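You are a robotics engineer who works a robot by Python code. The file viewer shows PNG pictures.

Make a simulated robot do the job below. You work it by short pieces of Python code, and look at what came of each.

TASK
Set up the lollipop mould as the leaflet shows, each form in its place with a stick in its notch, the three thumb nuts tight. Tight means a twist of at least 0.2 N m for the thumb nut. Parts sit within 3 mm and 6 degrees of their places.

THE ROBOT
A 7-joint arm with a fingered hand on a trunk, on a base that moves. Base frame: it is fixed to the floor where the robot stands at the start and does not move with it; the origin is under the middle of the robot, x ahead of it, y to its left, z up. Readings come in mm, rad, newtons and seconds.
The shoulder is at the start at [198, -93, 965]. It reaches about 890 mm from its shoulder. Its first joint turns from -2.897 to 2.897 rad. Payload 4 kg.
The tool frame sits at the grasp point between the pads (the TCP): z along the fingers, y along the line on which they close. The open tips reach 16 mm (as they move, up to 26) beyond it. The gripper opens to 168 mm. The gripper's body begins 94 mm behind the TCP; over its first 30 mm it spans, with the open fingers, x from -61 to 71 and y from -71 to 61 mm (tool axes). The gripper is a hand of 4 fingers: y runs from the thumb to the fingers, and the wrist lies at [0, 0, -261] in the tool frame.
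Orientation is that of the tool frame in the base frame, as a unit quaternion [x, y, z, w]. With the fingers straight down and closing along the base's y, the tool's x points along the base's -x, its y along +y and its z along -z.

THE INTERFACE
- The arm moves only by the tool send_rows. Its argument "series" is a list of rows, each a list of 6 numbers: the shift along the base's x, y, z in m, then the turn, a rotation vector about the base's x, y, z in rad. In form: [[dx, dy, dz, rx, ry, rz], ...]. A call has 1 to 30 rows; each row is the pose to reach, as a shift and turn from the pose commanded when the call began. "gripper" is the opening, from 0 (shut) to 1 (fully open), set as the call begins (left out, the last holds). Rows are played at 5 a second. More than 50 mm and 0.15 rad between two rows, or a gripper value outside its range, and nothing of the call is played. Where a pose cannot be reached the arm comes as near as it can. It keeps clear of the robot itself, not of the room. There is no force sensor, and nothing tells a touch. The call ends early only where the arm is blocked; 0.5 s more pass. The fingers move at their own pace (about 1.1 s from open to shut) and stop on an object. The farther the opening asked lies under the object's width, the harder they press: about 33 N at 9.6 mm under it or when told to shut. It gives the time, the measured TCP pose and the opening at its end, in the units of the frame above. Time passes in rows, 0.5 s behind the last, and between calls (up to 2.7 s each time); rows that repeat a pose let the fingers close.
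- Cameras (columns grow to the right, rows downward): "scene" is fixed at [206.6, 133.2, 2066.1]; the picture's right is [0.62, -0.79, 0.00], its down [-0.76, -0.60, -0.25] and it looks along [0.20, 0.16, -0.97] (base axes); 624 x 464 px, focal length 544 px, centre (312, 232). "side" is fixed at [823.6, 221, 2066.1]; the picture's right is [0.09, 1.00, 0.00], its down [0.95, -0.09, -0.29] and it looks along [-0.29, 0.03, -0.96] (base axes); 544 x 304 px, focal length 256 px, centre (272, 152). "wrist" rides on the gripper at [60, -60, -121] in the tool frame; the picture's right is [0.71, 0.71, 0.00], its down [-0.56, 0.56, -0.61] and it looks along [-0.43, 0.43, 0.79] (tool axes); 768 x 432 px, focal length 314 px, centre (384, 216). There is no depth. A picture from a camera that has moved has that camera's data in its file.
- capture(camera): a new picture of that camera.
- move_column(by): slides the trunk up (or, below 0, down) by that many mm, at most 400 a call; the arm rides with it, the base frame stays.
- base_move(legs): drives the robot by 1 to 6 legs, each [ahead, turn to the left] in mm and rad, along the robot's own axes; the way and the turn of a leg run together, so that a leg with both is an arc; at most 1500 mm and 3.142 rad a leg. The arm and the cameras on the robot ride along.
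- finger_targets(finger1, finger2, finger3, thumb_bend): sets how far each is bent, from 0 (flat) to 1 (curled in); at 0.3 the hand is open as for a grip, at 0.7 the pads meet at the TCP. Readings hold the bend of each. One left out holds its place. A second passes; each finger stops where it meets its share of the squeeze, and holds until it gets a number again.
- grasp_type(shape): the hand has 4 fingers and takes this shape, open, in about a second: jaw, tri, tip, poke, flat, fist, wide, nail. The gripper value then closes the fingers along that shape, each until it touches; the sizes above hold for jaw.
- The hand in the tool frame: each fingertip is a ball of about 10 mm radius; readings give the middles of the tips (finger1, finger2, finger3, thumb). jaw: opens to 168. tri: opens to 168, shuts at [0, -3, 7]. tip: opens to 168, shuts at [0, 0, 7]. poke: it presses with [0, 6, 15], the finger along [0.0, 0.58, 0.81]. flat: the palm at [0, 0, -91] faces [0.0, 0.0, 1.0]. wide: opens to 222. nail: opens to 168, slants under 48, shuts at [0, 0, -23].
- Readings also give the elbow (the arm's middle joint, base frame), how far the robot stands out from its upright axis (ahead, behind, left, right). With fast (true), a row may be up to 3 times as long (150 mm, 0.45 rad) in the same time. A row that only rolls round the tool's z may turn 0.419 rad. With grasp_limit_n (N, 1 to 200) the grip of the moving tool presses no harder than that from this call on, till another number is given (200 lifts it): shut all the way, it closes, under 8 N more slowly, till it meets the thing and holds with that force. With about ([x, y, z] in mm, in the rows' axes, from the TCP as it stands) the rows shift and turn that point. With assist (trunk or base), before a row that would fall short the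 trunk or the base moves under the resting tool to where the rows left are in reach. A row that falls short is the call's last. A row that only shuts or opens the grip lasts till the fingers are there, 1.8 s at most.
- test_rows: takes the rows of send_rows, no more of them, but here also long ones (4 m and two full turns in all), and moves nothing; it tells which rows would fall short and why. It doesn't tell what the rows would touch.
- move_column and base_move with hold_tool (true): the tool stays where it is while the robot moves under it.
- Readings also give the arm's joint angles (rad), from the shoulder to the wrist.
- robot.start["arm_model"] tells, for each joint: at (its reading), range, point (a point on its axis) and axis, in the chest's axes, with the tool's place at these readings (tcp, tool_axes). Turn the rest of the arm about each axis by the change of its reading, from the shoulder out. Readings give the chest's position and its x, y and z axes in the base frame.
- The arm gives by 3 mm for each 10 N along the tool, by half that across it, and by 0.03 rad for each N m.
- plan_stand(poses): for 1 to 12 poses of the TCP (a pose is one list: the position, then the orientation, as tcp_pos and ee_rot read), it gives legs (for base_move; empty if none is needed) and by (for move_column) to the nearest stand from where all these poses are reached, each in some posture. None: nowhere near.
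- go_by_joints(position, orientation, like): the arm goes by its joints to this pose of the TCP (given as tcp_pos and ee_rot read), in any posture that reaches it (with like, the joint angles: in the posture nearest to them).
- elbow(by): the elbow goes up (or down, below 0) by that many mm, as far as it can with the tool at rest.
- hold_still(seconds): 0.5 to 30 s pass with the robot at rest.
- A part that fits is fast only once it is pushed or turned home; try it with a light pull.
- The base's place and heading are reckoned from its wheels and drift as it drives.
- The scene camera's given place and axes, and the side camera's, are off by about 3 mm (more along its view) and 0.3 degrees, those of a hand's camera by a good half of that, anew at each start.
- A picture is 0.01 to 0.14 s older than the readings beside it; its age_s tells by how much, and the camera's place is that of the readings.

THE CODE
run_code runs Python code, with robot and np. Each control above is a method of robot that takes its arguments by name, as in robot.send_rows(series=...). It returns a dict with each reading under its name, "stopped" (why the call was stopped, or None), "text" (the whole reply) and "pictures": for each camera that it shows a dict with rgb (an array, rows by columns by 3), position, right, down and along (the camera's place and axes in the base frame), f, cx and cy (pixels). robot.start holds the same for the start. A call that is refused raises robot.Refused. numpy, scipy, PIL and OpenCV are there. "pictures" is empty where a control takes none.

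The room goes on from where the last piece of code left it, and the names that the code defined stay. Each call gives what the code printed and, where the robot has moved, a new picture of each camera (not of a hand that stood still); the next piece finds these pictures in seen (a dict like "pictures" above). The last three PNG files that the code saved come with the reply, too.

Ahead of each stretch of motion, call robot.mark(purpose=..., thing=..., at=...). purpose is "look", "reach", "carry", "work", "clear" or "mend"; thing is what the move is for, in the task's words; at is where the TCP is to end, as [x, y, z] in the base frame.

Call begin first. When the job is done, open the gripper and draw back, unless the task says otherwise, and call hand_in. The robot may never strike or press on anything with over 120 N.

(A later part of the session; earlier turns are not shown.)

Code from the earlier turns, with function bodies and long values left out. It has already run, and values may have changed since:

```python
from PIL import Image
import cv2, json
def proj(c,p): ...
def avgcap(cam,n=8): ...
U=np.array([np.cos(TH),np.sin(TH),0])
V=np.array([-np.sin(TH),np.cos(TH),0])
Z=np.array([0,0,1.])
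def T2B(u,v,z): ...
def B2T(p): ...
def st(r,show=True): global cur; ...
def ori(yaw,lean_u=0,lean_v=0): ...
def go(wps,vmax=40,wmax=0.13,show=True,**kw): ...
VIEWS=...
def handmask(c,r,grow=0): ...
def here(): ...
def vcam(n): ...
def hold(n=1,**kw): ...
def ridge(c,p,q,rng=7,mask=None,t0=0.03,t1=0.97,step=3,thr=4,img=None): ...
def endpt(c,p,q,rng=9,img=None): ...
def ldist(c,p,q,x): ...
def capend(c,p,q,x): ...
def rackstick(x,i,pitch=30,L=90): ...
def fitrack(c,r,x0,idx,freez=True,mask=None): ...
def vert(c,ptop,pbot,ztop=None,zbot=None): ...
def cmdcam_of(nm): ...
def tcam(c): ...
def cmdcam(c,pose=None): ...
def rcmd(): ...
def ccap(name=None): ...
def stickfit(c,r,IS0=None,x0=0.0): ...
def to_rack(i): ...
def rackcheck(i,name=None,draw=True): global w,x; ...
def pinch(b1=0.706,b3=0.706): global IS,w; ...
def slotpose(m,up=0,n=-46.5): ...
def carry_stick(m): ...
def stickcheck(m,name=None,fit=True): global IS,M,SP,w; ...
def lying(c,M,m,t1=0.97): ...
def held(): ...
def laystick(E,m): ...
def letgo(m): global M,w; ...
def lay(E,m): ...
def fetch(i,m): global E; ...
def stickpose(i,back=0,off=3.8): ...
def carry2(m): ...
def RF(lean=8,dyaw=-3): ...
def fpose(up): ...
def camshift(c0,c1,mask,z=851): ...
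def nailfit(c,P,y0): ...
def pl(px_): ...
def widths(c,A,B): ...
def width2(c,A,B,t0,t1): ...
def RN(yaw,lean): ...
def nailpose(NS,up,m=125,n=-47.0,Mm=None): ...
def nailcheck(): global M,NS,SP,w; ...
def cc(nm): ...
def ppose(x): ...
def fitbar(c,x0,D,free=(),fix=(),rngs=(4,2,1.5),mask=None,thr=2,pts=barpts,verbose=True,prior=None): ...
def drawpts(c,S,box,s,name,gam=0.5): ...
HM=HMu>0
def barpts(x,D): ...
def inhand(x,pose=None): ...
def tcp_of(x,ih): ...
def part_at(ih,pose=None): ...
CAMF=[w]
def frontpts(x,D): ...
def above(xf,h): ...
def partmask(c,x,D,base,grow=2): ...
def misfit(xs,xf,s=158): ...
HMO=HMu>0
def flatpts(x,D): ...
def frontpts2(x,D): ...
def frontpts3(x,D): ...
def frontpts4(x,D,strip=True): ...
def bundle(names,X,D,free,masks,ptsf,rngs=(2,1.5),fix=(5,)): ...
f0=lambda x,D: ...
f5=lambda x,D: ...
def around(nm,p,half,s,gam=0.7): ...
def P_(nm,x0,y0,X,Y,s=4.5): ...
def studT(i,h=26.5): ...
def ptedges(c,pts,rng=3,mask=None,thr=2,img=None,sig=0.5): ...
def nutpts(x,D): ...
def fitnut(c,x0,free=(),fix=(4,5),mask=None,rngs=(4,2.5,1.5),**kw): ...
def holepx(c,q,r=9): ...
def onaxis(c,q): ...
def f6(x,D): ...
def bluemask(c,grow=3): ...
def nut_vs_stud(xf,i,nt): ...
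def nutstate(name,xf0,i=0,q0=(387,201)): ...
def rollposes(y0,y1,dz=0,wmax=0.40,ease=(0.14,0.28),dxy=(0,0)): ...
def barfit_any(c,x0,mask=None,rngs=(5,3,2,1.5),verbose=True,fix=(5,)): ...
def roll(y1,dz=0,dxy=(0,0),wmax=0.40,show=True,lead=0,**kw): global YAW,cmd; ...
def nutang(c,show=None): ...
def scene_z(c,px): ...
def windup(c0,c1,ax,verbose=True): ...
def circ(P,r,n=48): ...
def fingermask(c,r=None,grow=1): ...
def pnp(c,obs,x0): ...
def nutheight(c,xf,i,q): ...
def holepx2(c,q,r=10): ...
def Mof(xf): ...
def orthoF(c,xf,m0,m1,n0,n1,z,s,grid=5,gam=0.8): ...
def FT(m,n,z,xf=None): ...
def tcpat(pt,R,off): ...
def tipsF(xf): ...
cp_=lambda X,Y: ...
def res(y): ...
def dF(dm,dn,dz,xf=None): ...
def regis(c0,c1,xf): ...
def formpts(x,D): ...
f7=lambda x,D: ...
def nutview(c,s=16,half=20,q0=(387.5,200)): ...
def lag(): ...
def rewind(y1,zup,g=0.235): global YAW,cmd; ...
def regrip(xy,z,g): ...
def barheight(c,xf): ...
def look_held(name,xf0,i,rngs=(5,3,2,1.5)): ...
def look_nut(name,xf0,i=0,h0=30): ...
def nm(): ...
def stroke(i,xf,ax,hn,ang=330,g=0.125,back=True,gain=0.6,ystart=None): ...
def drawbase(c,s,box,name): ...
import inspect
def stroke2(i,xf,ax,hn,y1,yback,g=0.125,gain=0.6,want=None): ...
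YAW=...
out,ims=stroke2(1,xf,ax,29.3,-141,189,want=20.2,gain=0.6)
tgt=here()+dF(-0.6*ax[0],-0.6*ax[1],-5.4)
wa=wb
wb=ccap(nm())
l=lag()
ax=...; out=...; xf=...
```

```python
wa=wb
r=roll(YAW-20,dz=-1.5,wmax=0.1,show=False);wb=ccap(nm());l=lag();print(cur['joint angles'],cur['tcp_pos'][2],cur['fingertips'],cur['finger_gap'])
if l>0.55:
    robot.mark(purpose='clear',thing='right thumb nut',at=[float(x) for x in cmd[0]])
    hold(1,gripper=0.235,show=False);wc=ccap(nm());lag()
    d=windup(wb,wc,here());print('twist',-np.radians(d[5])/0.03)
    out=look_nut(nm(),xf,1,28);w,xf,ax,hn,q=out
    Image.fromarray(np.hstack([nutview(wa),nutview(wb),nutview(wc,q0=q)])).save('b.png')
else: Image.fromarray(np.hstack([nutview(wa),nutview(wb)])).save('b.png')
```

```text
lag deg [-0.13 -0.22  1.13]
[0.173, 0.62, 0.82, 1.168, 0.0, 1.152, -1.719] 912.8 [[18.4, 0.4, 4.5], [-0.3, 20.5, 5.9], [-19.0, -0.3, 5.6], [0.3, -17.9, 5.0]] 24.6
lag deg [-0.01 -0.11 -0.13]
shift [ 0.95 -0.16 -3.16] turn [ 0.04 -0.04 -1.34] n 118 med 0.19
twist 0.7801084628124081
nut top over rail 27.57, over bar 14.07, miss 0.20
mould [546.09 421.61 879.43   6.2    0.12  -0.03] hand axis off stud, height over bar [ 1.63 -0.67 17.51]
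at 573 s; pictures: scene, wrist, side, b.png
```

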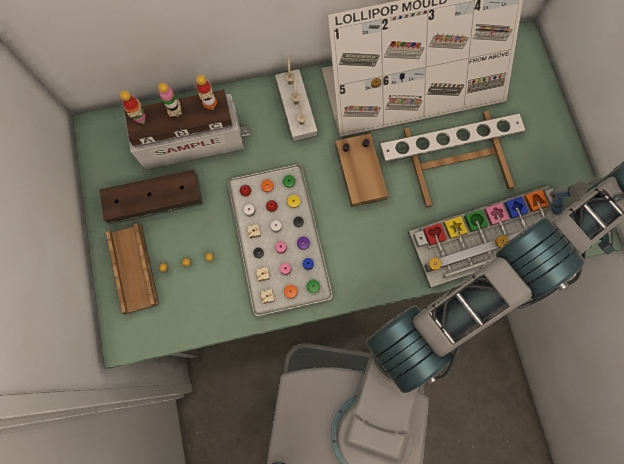

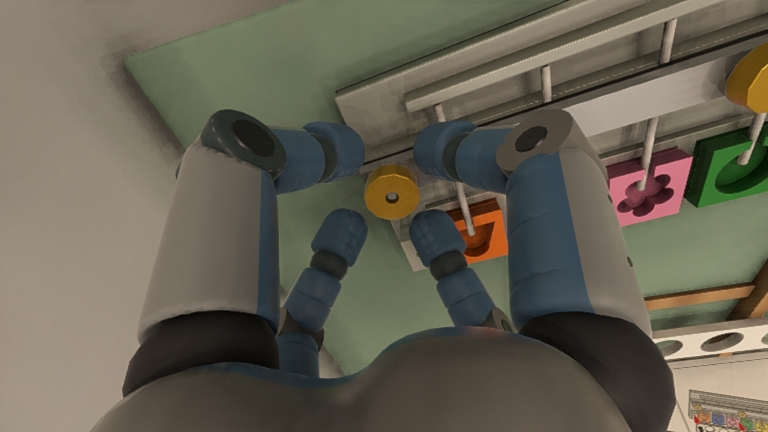

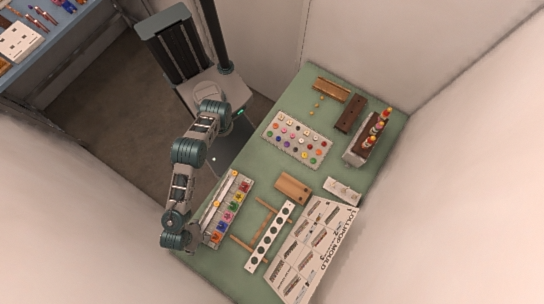

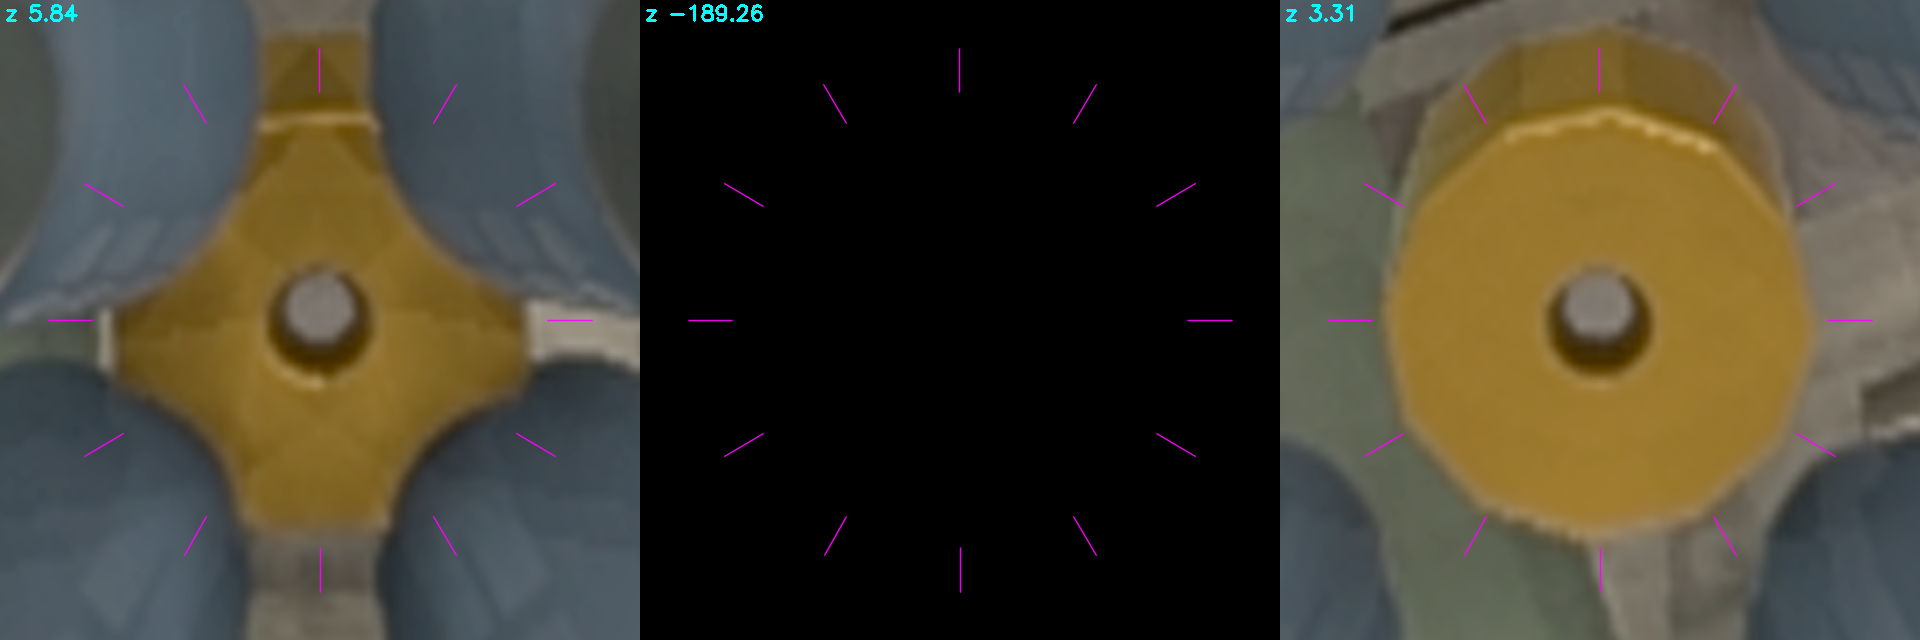

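```python
XF=np.array([546.8,421.8,878.7,6.15,0,0])
im=orthoF(wa,xf,-20,20,-87,-47,877.5+27.7,14,gam=0.7);Image.fromarray(im).save('a.png')
S2=studT(0,13.5);h=here();print(S2,h,YAW)
```

```text
[546.8 421.8 892.2] [704.1  438.37 910.77] 121
at 573 s; pictures: a.png
```

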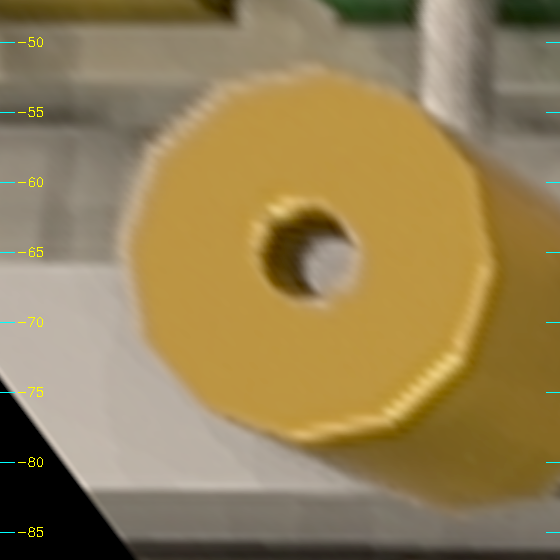

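```python
tg=S2+[0,0,25.5]
robot.mark(purpose='reach',thing='middle thumb nut',at=[float(x) for x in T2B(*(S2+[0,0,19]))])
go([(h+[-2,0,26],ori(121)),((h+S2)/2+[0,0,48],ori(144)),(S2+[3,0,46],ori(166)),(tg,ori(167))],vmax=35);YAW=167
out=look_nut(nm(),XF,0,27.8);w,xf,ax,hn,q=out
Image.fromarray(nutview(w,q0=q)).save('b.png')
```

```text
t 575.7 stop None | tcpT [544.07 420.64 917.8 ] z [ 0. -0. -1.] y [-0.97  0.23 -0.  ] gap 39.9
  q [-0.06  0.8   0.36  1.92  0.    0.86 -2.44] bend [0.6, 0.61, 0.61, 0.6] tips [[28.8, 0.2, 7.6], [0.3, 29.0, 7.3], [-29.0, 0.2, 6.8], [-0.2, -29.0, 5.9]] trunk [-588.0, 2.0] base [133.0, -61.0, 0.515]
nut top over rail 28.59, over bar 15.09, miss 0.14
mould [547.56 422.28 878.23   6.31   0.03   0.38] hand axis off stud, height over bar [-0.15  0.17 25.97]
at 576 s; pictures: scene, wrist, side, b.png
```

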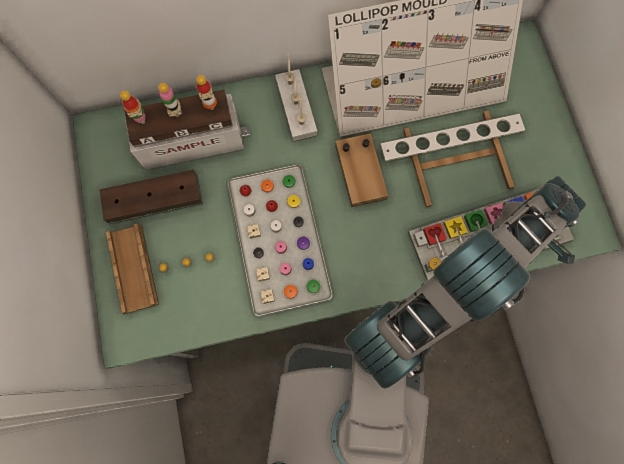

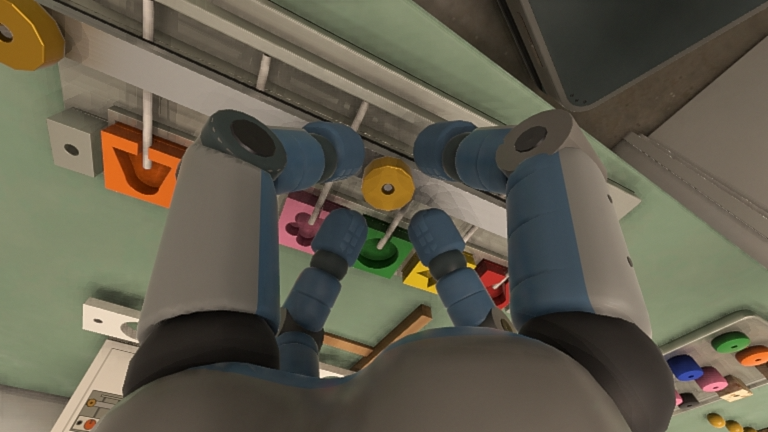

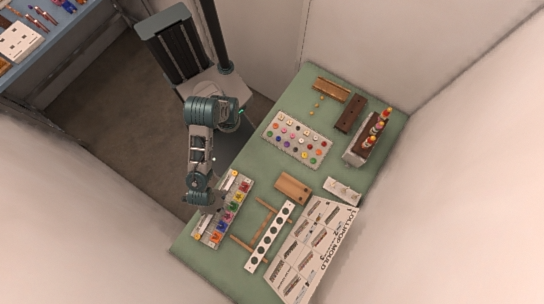

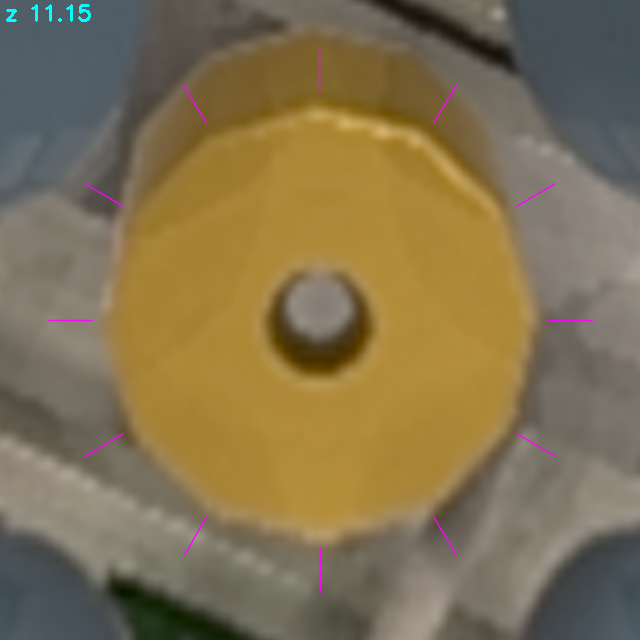

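```python
robot.mark(purpose='work',thing='middle thumb nut',at=[float(x) for x in cmd[0]-[0,0,7]])
tgt=here()+dF(-0.6*ax[0],-0.6*ax[1],-6.8)
regrip(tgt[:2],tgt[2],0.11);wa=ccap(nm());print(cur['fingertips'],cur['finger_gap']);lag()
r=roll(YAW-22,wmax=0.12,show=False);wb=ccap(nm());l=lag();print(cur['joint angles'],cur['tcp_pos'][2],cur['fingertips'],cur['finger_gap'])
Image.fromarray(np.hstack([nutview(wa,q0=(388.5,197)),nutview(wb,q0=(388.5,197))])).save('b.png')
d=windup(wa,wb,here());print('twist',np.radians(d[5])/0.03)
```

```text
[[18.8, 0.6, 4.7], [-0.1, 20.3, 4.7], [-19.8, -0.8, 6.7], [0.3, -18.7, 4.0]] 26.6
lag deg [ 0.15 -0.07 -0.21]
lag deg [0.33 0.16 0.57]
[-0.079, 0.829, 0.389, 1.904, -0.007, 0.852, -2.082] 909.3 [[18.8, 0.6, 4.7], [0.8, 18.7, 4.8], [-19.4, -0.3, 4.6], [-0.5, -18.2, 3.4]] 26.6
shift [-0.28  0.7   0.57] turn [-0.6  -0.07  1.2 ] n 111 med 4.26
twist 0.6995182048928824
at 579 s; pictures: scene, wrist, side, b.png
```

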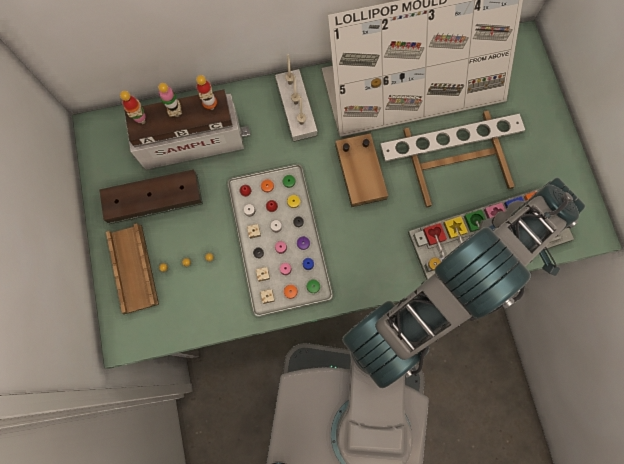

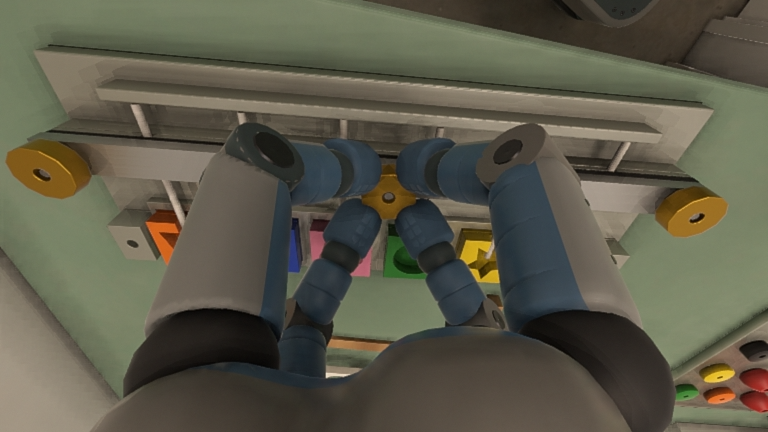

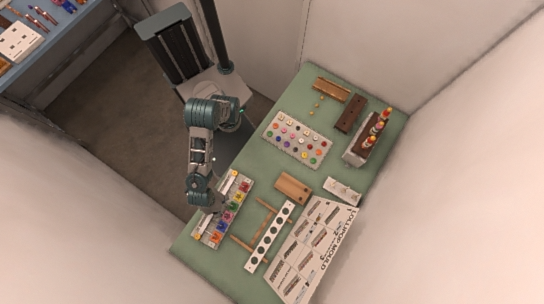

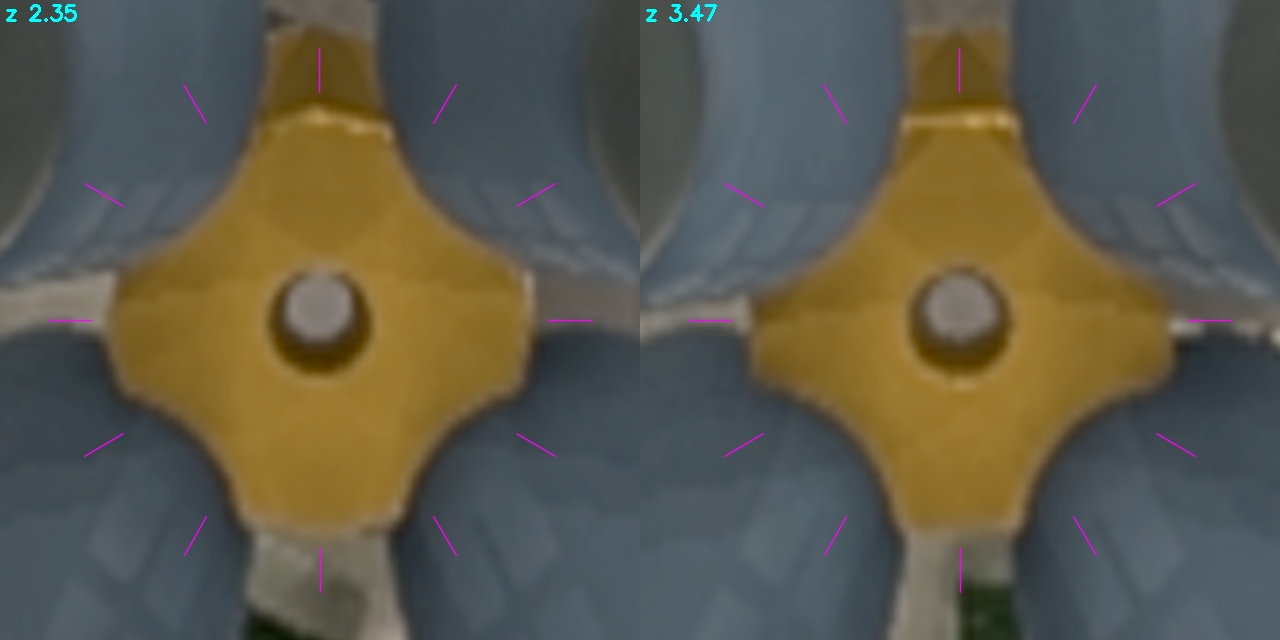

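```python
robot.mark(purpose='clear',thing='middle thumb nut',at=[float(x) for x in cmd[0]])
hold(1,gripper=0.235,show=False);wc=ccap(nm());lag()
d=windup(wb,wc,here());print('twist',-np.radians(d[5])/0.03)
out=look_nut(nm(),xf,0,28);w,xf,ax,hn,q=out
print(cur['text'])
```

```text
lag deg [ 0.23  0.03 -0.01]
shift [ 1.13 -0.23  0.75] turn [ 0.01 -0.02 -0.85] n 120 med 0.29
twist 0.49237875830346767
nut top over rail 28.13, over bar 14.63, miss 0.00
mould [546.62 421.83 878.97   6.02   0.29  -0.14] hand axis off stud, height over bar [ 1.14 -0.18 18.43]
time: 580.9
tcp_pos: [689.2, -24.4, 910.1]
ee_rot: [-0.133, 0.991, 0.002, 0.0]
finger_gap: 39.2
shape: jaw
bend: [0.61, 0.61, 0.61, 0.61]
fingertips: [[28.6, 0.3, 7.1], [-0.3, 29.1, 7.4], [-29.2, -0.4, 6.4], [0.0, -28.6, 7.1]]
joint angles: [-0.079, 0.831, 0.389, 1.902, -0.005, 0.852, -2.073]
elbow: [452.5, 28.6, 1334.7]
joints allow a turn about the tool's z of: [5.061, -1.047]
trunk travel left (down, up): [-588.0, 2.0]
robot x, y, heading: [133.1, -61.0, 0.515]
stands out: [575.0, 258.0, 267.0, 316.0]
chest position: [137.2, -60.3, 1102.9]
chest axes: [[0.8722, 0.4891, 0.0], [-0.4891, 0.8722, 0.0], [0.0, 0.0, 1.0]]
at 581 s; pictures: scene, wrist, side
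```

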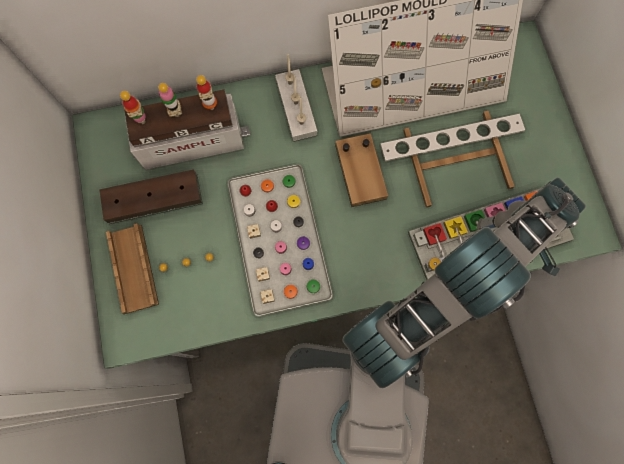

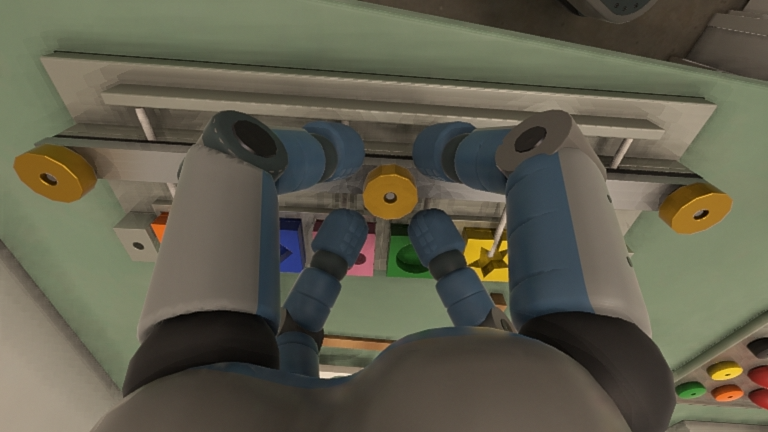

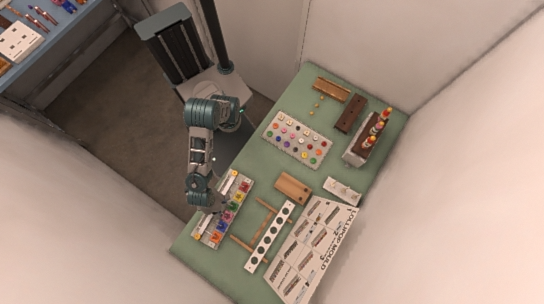

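```python
print([ (k,B2T(v['r']['tcp_pos']).round(0).tolist()) for k,v in VIEWS.items() if v.get('kind')=='wrist' and not (k.startswith('W') and k[1:].isdigit() and int(k[1:])>83)])
print([k for k,v in VIEWS.items() if v.get('kind')!='wrist'])
ims=[cc(n)['rgb'] for n in ['W65','W66','W67','W118']]
Image.fromarray(np.vstack([np.hstack(ims[:2]),np.hstack(ims[2:])])).save('a.png')
```

```text
Traceback (most recent call last):
  File "code302", line 2, in <module>
    print([ (k,B2T(v['r']['tcp_pos']).round(0).tolist()) for k,v in VIEWS.items() if v.get('kind')=='wrist' and not (k.startswith('W') and k[1:].isdigit() and int(k[1:])>83)])
                   ~^^^^^
KeyError: 'r'
at 581 s; pictures: none, as the robot has not moved
```

```python
print([(k,v.get('kind'),v.get('stand')) for k,v in VIEWS.items() if not (k.startswith('W') and k[1:].isdigit() and int(k[1:])>20)])
ims=[cc(n)['rgb'] for n in ['W65','W66','W67','W118']]
Image.fromarray(np.vstack([np.hstack(ims[:2]),np.hstack(ims[2:])])).save('a.png')
import os;print(sorted(os.listdir('.')))
```

```text
[('S', 'scene', None), ('D', 'side', None), ('W0', 'wrist', 0), ('W1', 'wrist', 1), ('W2', 'wrist', 1), ('W3', 'wrist', 1), ('W4', 'wrist', 1), ('W5', 'wrist', 2), ('W6', 'wrist', 2), ('W7', 'wrist', 2), ('W8', 'wrist', 2), ('W9', 'wrist', 2), ('W10', 'wrist', 2), ('W11', 'wrist', 2), ('W12', 'wrist', 2), ('W13', 'wrist', 2), ('W14', 'wrist', 2), ('W15', 'wrist', 2), ('W16', 'wrist', 2), ('W17', 'wrist', 2), ('W18', 'wrist', 2), ('W19', 'wrist', 2), ('last', 'wrist', 2), ('W20', 'wrist', 2)]
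['.link', '.mark', '.new', '.shown', 'W12.png', 'W19.png', 'a.png', 'b.png', 'c.png', 'now.json', 'pics', 'printed.txt', 't.png', 'w.png']
at 581 s; pictures: a.png
```

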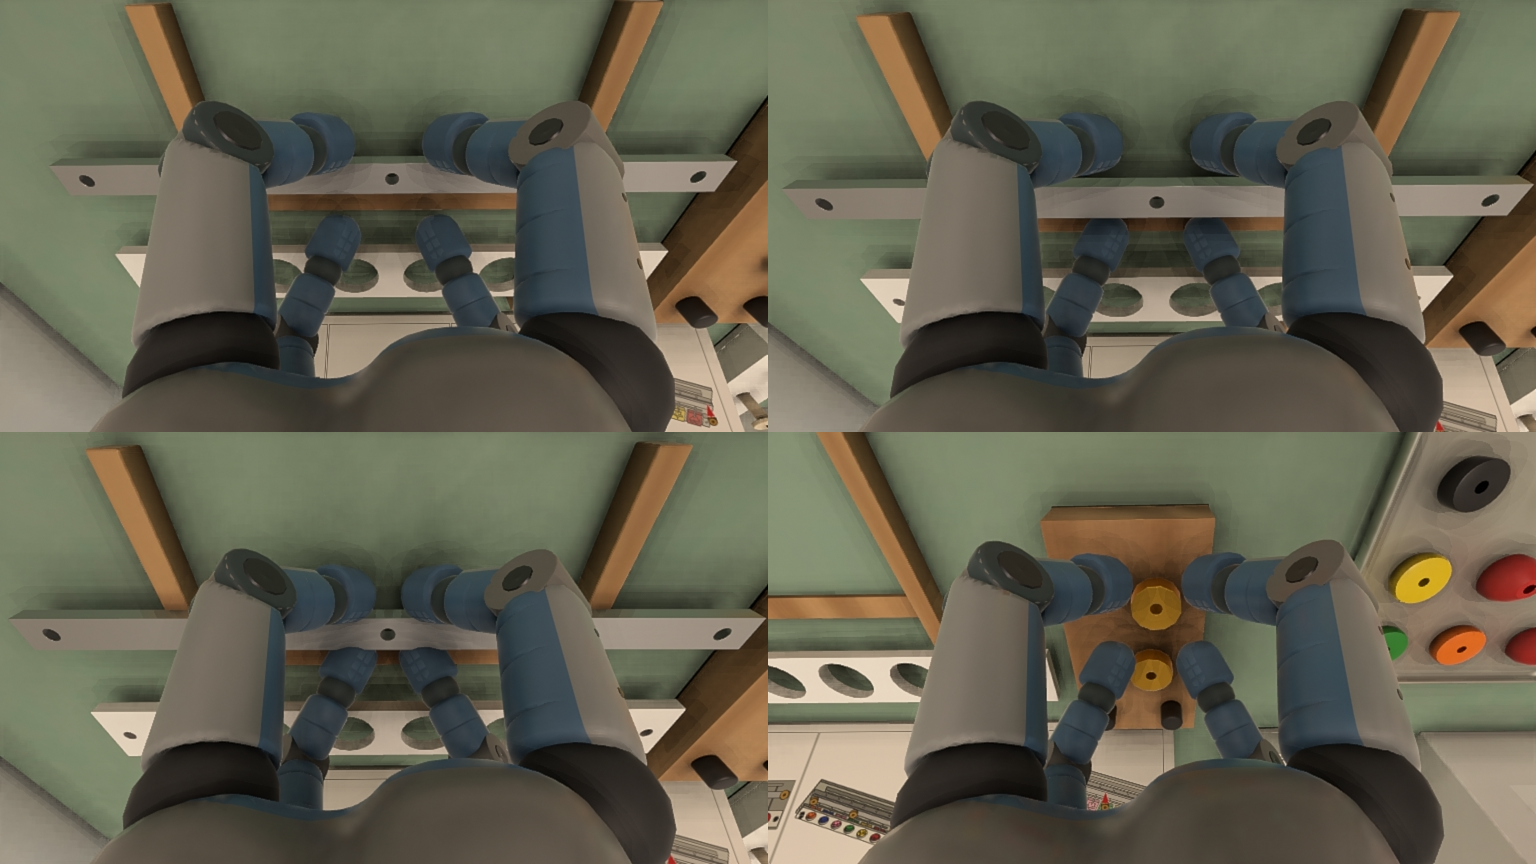

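```python
def leaf(c,s=3,u0=245,u1=680,t0=0,t1=200):
    us=np.arange(u0,u1,1/s);ts=np.arange(t1,t0,-1/s);uu,tt=np.meshgrid(us,ts);L=np.hypot(149,259)
    P=uu[...,None]*U+(768+tt*149/L)[...,None]*V+(855+tt*259/L)[...,None]*Z
    px=(proj(c,P)-.5).astype(np.float32);d=(P-c['position'])@c['along']
    im=cv2.remap(c['rgb'],px[...,0],px[...,1],cv2.INTER_CUBIC);im[d<0]=0;return im,px,d
sc=[]
for k,v in VIEWS.items():
    if v.get('kind')=='wrist' and 'r' in v:
        c=cc(k);P=T2B(410,768+60*149/298.8,855+60*259/298.8);d=(P-c['position'])@c['along'];p=proj(c,P)
        if d>0 and 20<p[0]<748 and 20<p[1]<415 and not HMO[int(p[1]),int(p[0])]: sc.append((round(d),k,p.round().tolist()))
print(sorted(sc)[:20])
S_=avgcap('scene',6)
print(S_.keys())
Image.fromarray(leaf(vcam('S') | {'rgb':S_['rgb']})[0]).save('a.png')
```

```text
[(250, 'W16', [719.0, 382.0]), (250, 'W19', [717.0, 384.0]), (294, 'W84', [38.0, 404.0]), (294, 'W86', [38.0, 404.0]), (295, 'W81', [39.0, 402.0]), (300, 'W112', [53.0, 407.0]), (301, 'W101', [55.0, 405.0]), (301, 'W105', [54.0, 406.0])]
dict_keys(['position', 'right', 'down', 'along', 'f', 'cx', 'cy', 'age_s', 'rgb'])
Traceback (most recent call last):
  File "code304", line 15, in <module>
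    Image.fromarray(leaf(vcam('S') | {'rgb':S_['rgb']})[0]).save('a.png')
                         ~~~~^^^^^
  File "code39", line 18, in vcam
    v=VIEWS[n];return adj(v['cam'],v['R']@X['he'][:3]-W0OFF,v['R']@X['he'][3:]/1000)
                                   ~^^^^^
KeyError: 'R'
at 581 s; pictures: none, as the robot has not moved
```

```python
Image.fromarray(leaf(S_,3,t1=260)[0]).save('a.png')
Image.fromarray(np.vstack([leaf(cc('W19'),3.2,t0=0,t1=150)[0],leaf(cc('W112'),3.2,t0=0,t1=150)[0]])).save('b.png')
```

```text
at 581 s; pictures: a.png, b.png
```

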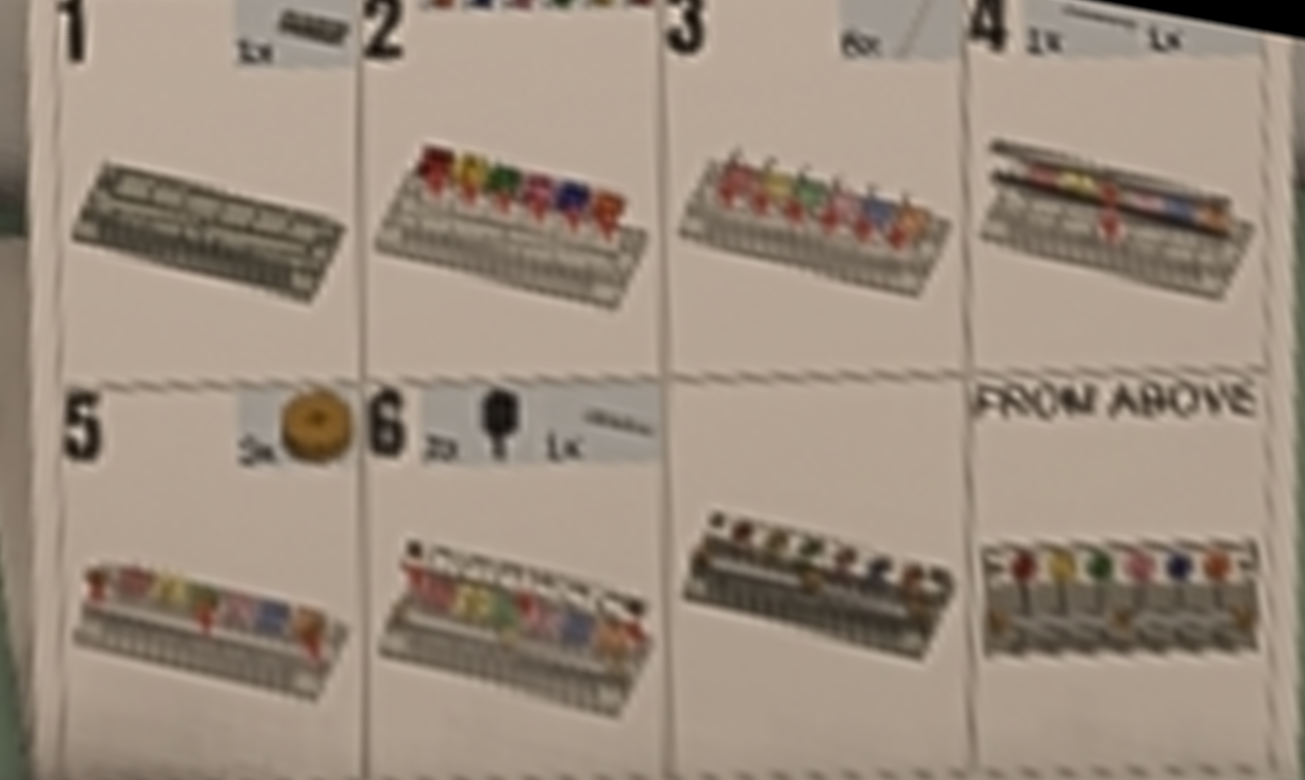

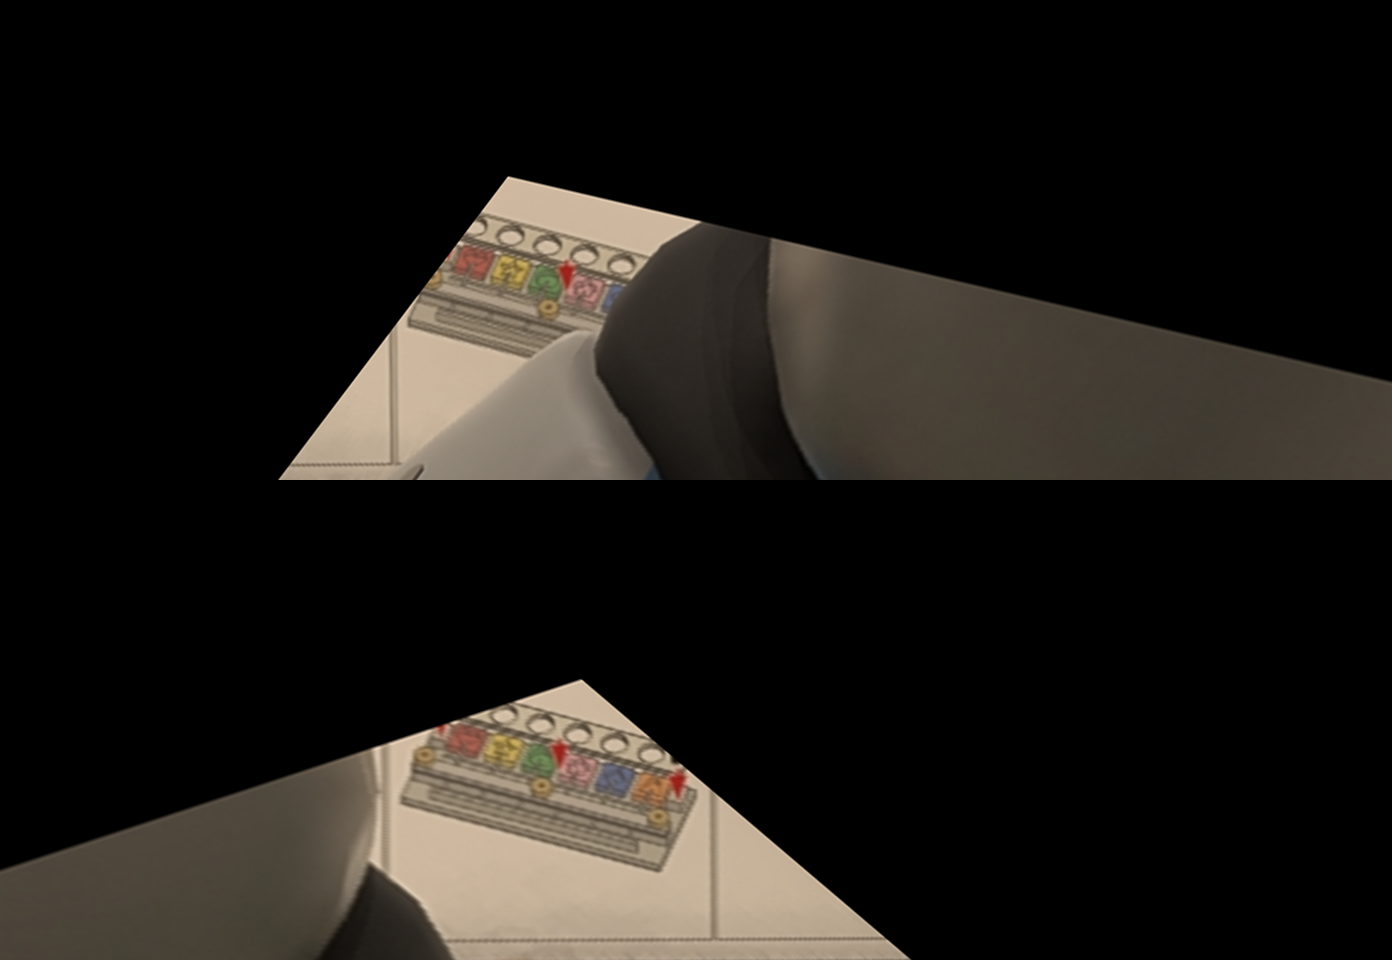

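```python
def platepts(x,D):
    o,R=ppose(x);e=np.eye(3);L,W,Th=D['L']/2,D['W']/2,D['T'];S=[];c=CAMF[0];cp=R.T@(c['position']-o)
    add=lambda p,t,i,sg,tag:S.append((o+R@np.array(p,float),R@np.array(t,float),R@np.array(i,float),sg,tag))
    for a in np.linspace(-L+5,L-5,110):
        for s,nme in((1,'far'),(-1,'near')):
            add((a,s*W,0),e[0],-s*e[1],0,nme)
        s=-1 if D['side']<0 else 1
        add((a,s*W,-Th),e[0],e[2],0,'bot')
    for b in np.linspace(-W+3,W-3,14):
        add((L,b,0),e[1],-e[0],0,'end');add((-L,b,0),e[1],e[0],0,'end')
    for h in(-160,160):
        for t in np.radians(np.arange(0,360,20)):
            add((h*D['k']+D['r']*np.cos(t),D['n']+D['r']*np.sin(t),0),(-np.sin(t),np.cos(t),0),(-np.cos(t),-np.sin(t),0),0,'pin%+d'%np.sign(h))
    for h in(-125,-75,-25,25,75,125):
        for t in np.radians(np.arange(0,360,10)):
            add((h+D['R']*np.cos(t),D['N']+D['R']*np.sin(t),0),(-np.sin(t),np.cos(t),0),(-np.cos(t),-np.sin(t),0),0,'big')
    return S
DP=dict(L=344,W=46,T=8,r=3.4,R=16,n=0,N=0,k=1,side=-1)
ims=[]
for n in ['W65','W66','W67']:
    c=cc(n);CAMF[0]=c;m=fingermask(c,VIEWS[n]['r'],2)
    x,D=fitbar(c,[521,699,872,0.7,0,0],DP,free=('L','W','T','r','R','n','N'),fix=(4,5),mask=m,pts=platepts,rngs=(6,4,2,1.5),thr=2)
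    ims.append(drawpts(c,platepts(x,D),(70,225,710,345),2.6,None,0.8))
Image.fromarray(np.vstack(ims)).save('a.png')
```

```text
part [ 478.92 2812.82  874.49    1.1     0.      0.  ] {'L': np.float64(-111081.25), 'W': np.float64(49.57), 'T': np.float64(7.45), 'r': np.float64(51221.89), 'R': np.float64(16.76), 'n': np.float64(-0.0), 'N': np.float64(-2119.5)} n 31 med 0.07 {np.str_('big'): (31, 0.01)}
part [527.12 305.68 874.12   0.93   0.     0.  ] {'L': np.float64(342.64), 'W': np.float64(-732.02), 'T': np.float64(7.33), 'r': np.float64(-326.69), 'R': np.float64(16.81), 'n': np.float64(0.0), 'N': np.float64(388.09)} n 58 med 0.12 {np.str_('big'): (26, -0.02), np.str_('bot'): (15, -0.03), np.str_('end'): (2, -0.71), np.str_('near'): (15, 0.02)}
part [521.33 684.75 874.76   0.9    0.     0.  ] {'L': np.float64(343.19), 'W': np.float64(25.07), 'T': np.float64(7.38), 'r': np.float64(27646.28), 'R': np.float64(16.78), 'n': np.float64(-0.0), 'N': np.float64(9.56)} n 80 med 0.13 {np.str_('big'): (22, -0.03), np.str_('bot'): (15, 0.0), np.str_('end'): (23, 0.02), np.str_('far'): (1, 0.0), np.str_('near'): (19, 0.09)}
at 581 s; pictures: a.png
```

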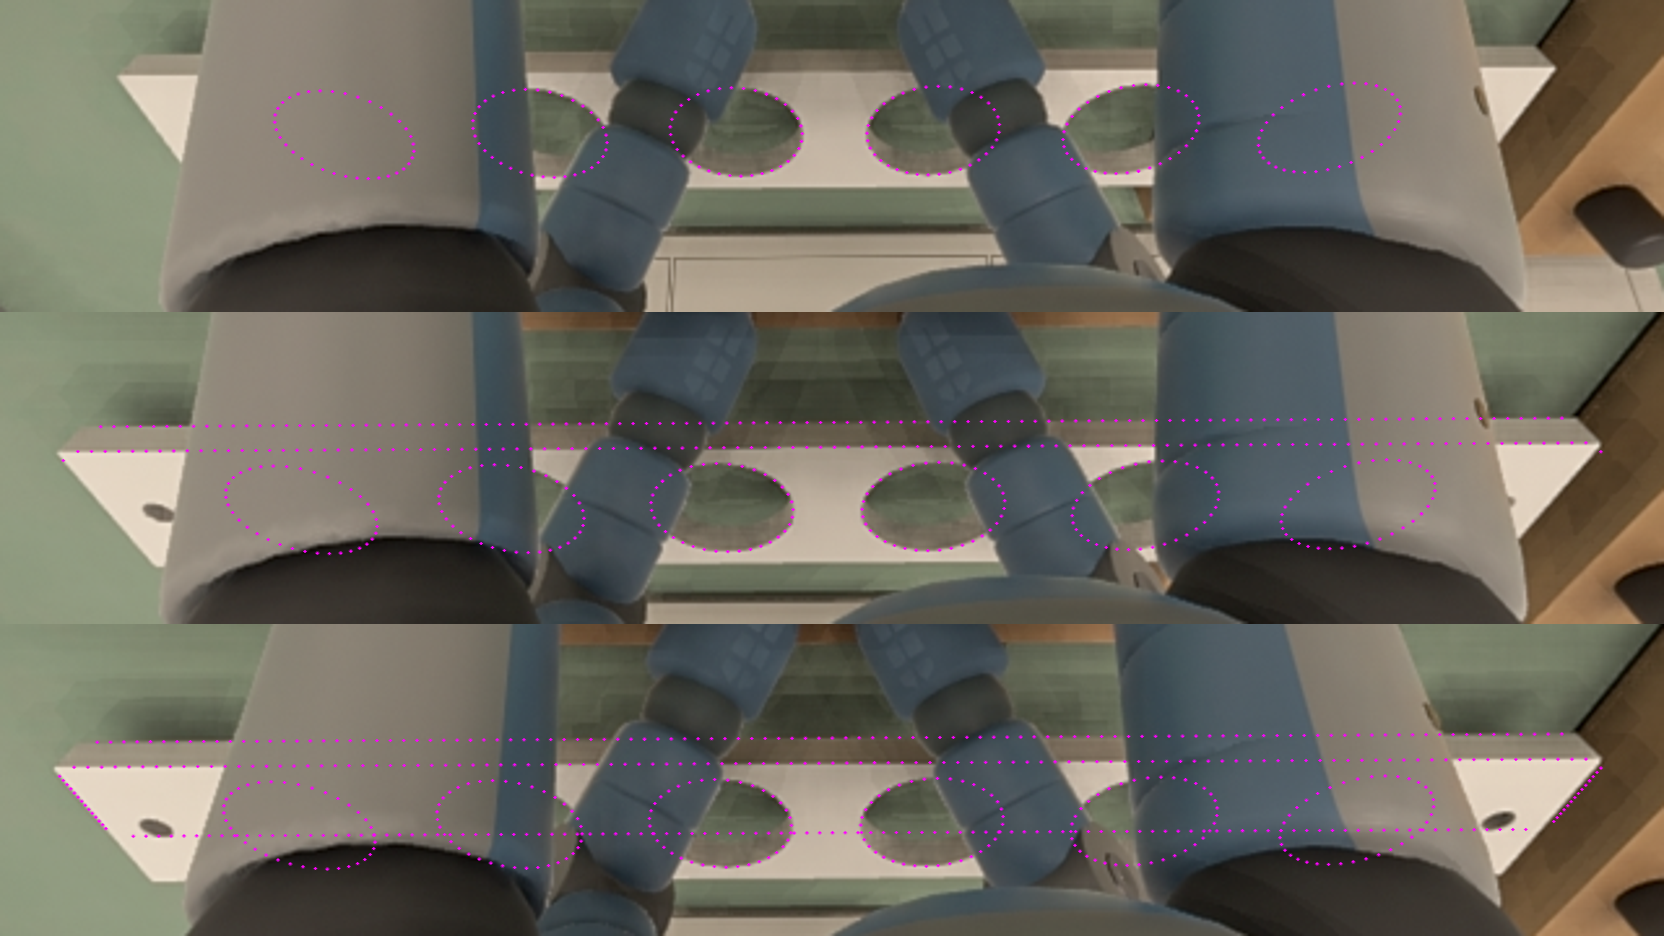

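```python
DP=dict(L=343.5,W=44,T=7.6,r=3.4,R=16.8,n=0,N=0,k=1,side=-1)
def softmask(c):
    rgb=c['rgb'].astype(float);return bluemask(c)|(HM&HMO)
ims=[]
for n in ['W66','W67']:
    c=cc(n);CAMF[0]=c;m=fingermask(c,VIEWS[n]['r'],0)
    x,D=fitbar(c,[521.3,694.3,874.7,0.9,0,0],DP,free=('L','W','T','r','R','N'),fix=(4,5),mask=None if 0 else m,pts=platepts,rngs=(3,2,1.5),thr=2)
    ims.append(drawpts(c,platepts(x,D),(70,225,710,345),2.6,None,0.8))
    ims.append(cv2.resize((m[225:345,70:710]*255).astype(np.uint8),(ims[0].shape[1],ims[0].shape[0]))[...,None].repeat(3,2))
Image.fromarray(np.vstack(ims)).save('a.png')
```

```text
part [  550.75 -1208.72   873.33     0.9      0.       0.  ] {'L': np.float64(344.85), 'W': np.float64(-3763.22), 'T': np.float64(7.43), 'r': np.float64(-123.19), 'R': np.float64(16.79), 'N': np.float64(1903.7)} n 83 med 0.12 {np.str_('big'): (32, 0.01), np.str_('bot'): (25, -0.03), np.str_('end'): (3, 0.0), np.str_('near'): (23, -0.07)}
part [521.16 694.62 874.48   0.89   0.     0.  ] {'L': np.float64(344.06), 'W': np.float64(44.15), 'T': np.float64(7.43), 'r': np.float64(3.26), 'R': np.float64(16.78), 'N': np.float64(0.04)} n 104 med 0.11 {np.str_('big'): (24, -0.01), np.str_('bot'): (23, -0.0), np.str_('end'): (19, -0.06), np.str_('near'): (25, 0.03), np.str_('pin+1'): (13, 0.01)}
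at 581 s; pictures: a.png
```

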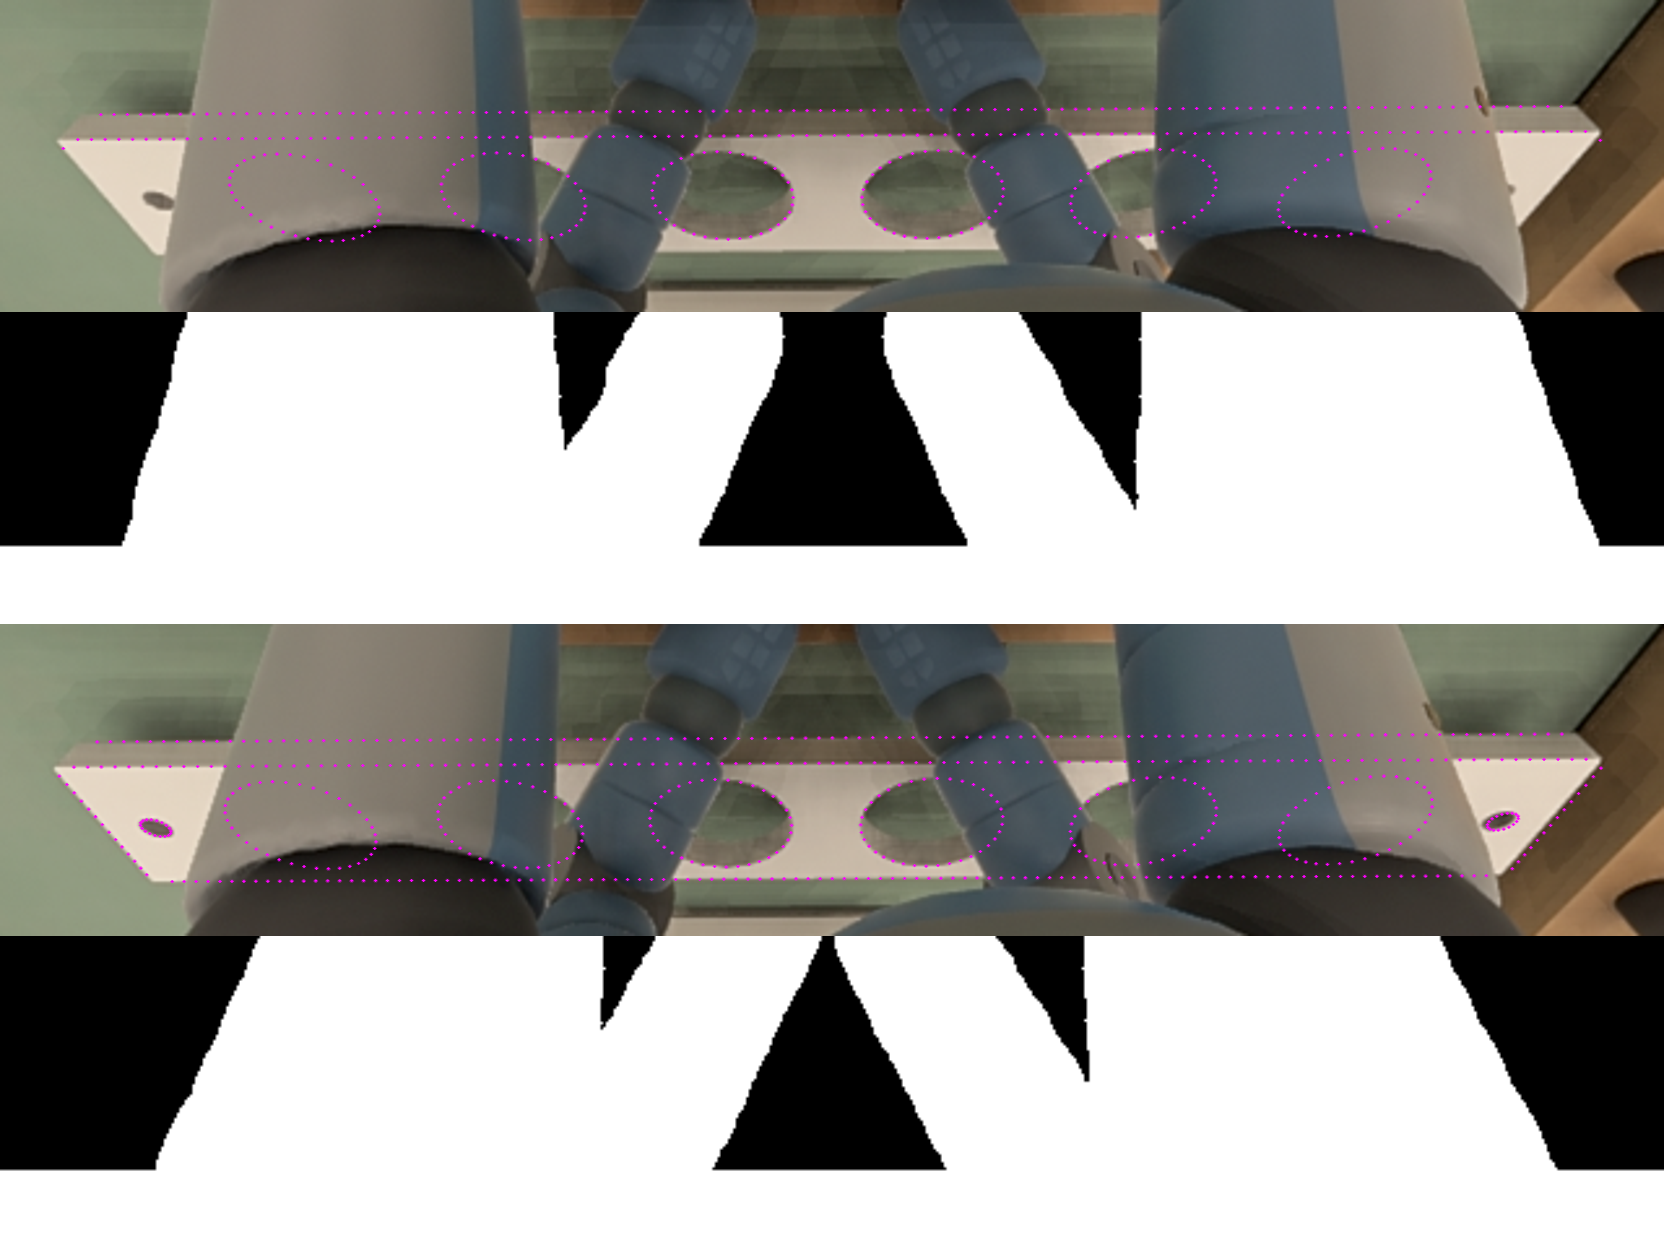

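```python
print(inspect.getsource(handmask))
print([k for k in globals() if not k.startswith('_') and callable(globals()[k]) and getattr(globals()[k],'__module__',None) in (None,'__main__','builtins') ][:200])
DP=dict(L=344,W=44,T=7.6,r=3.3,R=16.8,n=0,N=0,k=1,side=-1);XP=np.array([521.2,694.6,873.5,0.9,0,0])
w=cc('W67');t=tcam(w);print(t['position'],t['along'])
```

```text
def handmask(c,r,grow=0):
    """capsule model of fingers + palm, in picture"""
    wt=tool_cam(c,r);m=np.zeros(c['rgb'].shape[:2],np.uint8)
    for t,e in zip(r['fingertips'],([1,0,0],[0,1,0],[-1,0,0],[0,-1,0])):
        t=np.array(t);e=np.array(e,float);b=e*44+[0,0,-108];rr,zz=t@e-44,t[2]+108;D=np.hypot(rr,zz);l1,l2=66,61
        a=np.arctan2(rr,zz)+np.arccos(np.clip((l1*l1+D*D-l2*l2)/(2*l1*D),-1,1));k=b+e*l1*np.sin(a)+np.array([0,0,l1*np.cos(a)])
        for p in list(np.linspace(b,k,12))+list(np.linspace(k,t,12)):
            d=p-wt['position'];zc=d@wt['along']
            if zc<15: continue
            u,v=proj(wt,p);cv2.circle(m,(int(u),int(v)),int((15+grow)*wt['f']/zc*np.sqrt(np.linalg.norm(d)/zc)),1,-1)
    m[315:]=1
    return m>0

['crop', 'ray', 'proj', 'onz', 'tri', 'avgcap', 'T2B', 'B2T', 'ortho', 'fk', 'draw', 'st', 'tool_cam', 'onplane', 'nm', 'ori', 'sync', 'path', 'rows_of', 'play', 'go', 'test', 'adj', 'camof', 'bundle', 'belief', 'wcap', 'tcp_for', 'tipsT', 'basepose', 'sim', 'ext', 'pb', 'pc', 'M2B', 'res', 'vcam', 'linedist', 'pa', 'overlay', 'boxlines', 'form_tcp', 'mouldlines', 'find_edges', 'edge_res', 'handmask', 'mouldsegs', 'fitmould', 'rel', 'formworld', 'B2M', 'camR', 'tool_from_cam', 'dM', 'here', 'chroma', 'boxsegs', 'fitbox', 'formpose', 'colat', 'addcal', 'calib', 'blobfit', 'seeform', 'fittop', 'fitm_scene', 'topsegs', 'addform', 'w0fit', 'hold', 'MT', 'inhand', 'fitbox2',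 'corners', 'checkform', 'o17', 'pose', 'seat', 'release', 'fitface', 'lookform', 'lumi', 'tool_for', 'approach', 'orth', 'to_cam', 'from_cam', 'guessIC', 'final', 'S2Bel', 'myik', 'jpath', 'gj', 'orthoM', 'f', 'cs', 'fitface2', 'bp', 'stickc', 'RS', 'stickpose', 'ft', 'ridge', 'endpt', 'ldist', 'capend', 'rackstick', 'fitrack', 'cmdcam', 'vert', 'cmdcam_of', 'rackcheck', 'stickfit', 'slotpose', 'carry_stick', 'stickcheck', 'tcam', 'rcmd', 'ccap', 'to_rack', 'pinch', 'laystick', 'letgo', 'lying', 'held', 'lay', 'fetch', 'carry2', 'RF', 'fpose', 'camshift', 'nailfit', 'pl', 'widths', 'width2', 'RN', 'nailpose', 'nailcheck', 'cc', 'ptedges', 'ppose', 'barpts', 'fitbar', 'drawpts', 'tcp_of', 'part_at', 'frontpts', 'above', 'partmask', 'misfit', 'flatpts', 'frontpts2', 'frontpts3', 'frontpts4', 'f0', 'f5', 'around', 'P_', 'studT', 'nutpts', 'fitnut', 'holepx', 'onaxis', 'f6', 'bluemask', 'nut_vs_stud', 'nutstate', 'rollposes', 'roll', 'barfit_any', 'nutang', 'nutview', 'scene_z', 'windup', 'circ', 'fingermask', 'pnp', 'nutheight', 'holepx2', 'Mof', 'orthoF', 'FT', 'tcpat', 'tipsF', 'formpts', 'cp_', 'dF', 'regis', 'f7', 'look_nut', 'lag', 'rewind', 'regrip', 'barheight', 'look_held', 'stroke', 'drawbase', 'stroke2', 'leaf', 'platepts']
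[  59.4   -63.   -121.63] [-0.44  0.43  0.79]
at 581 s; pictures: none, as the robot has not moved
```

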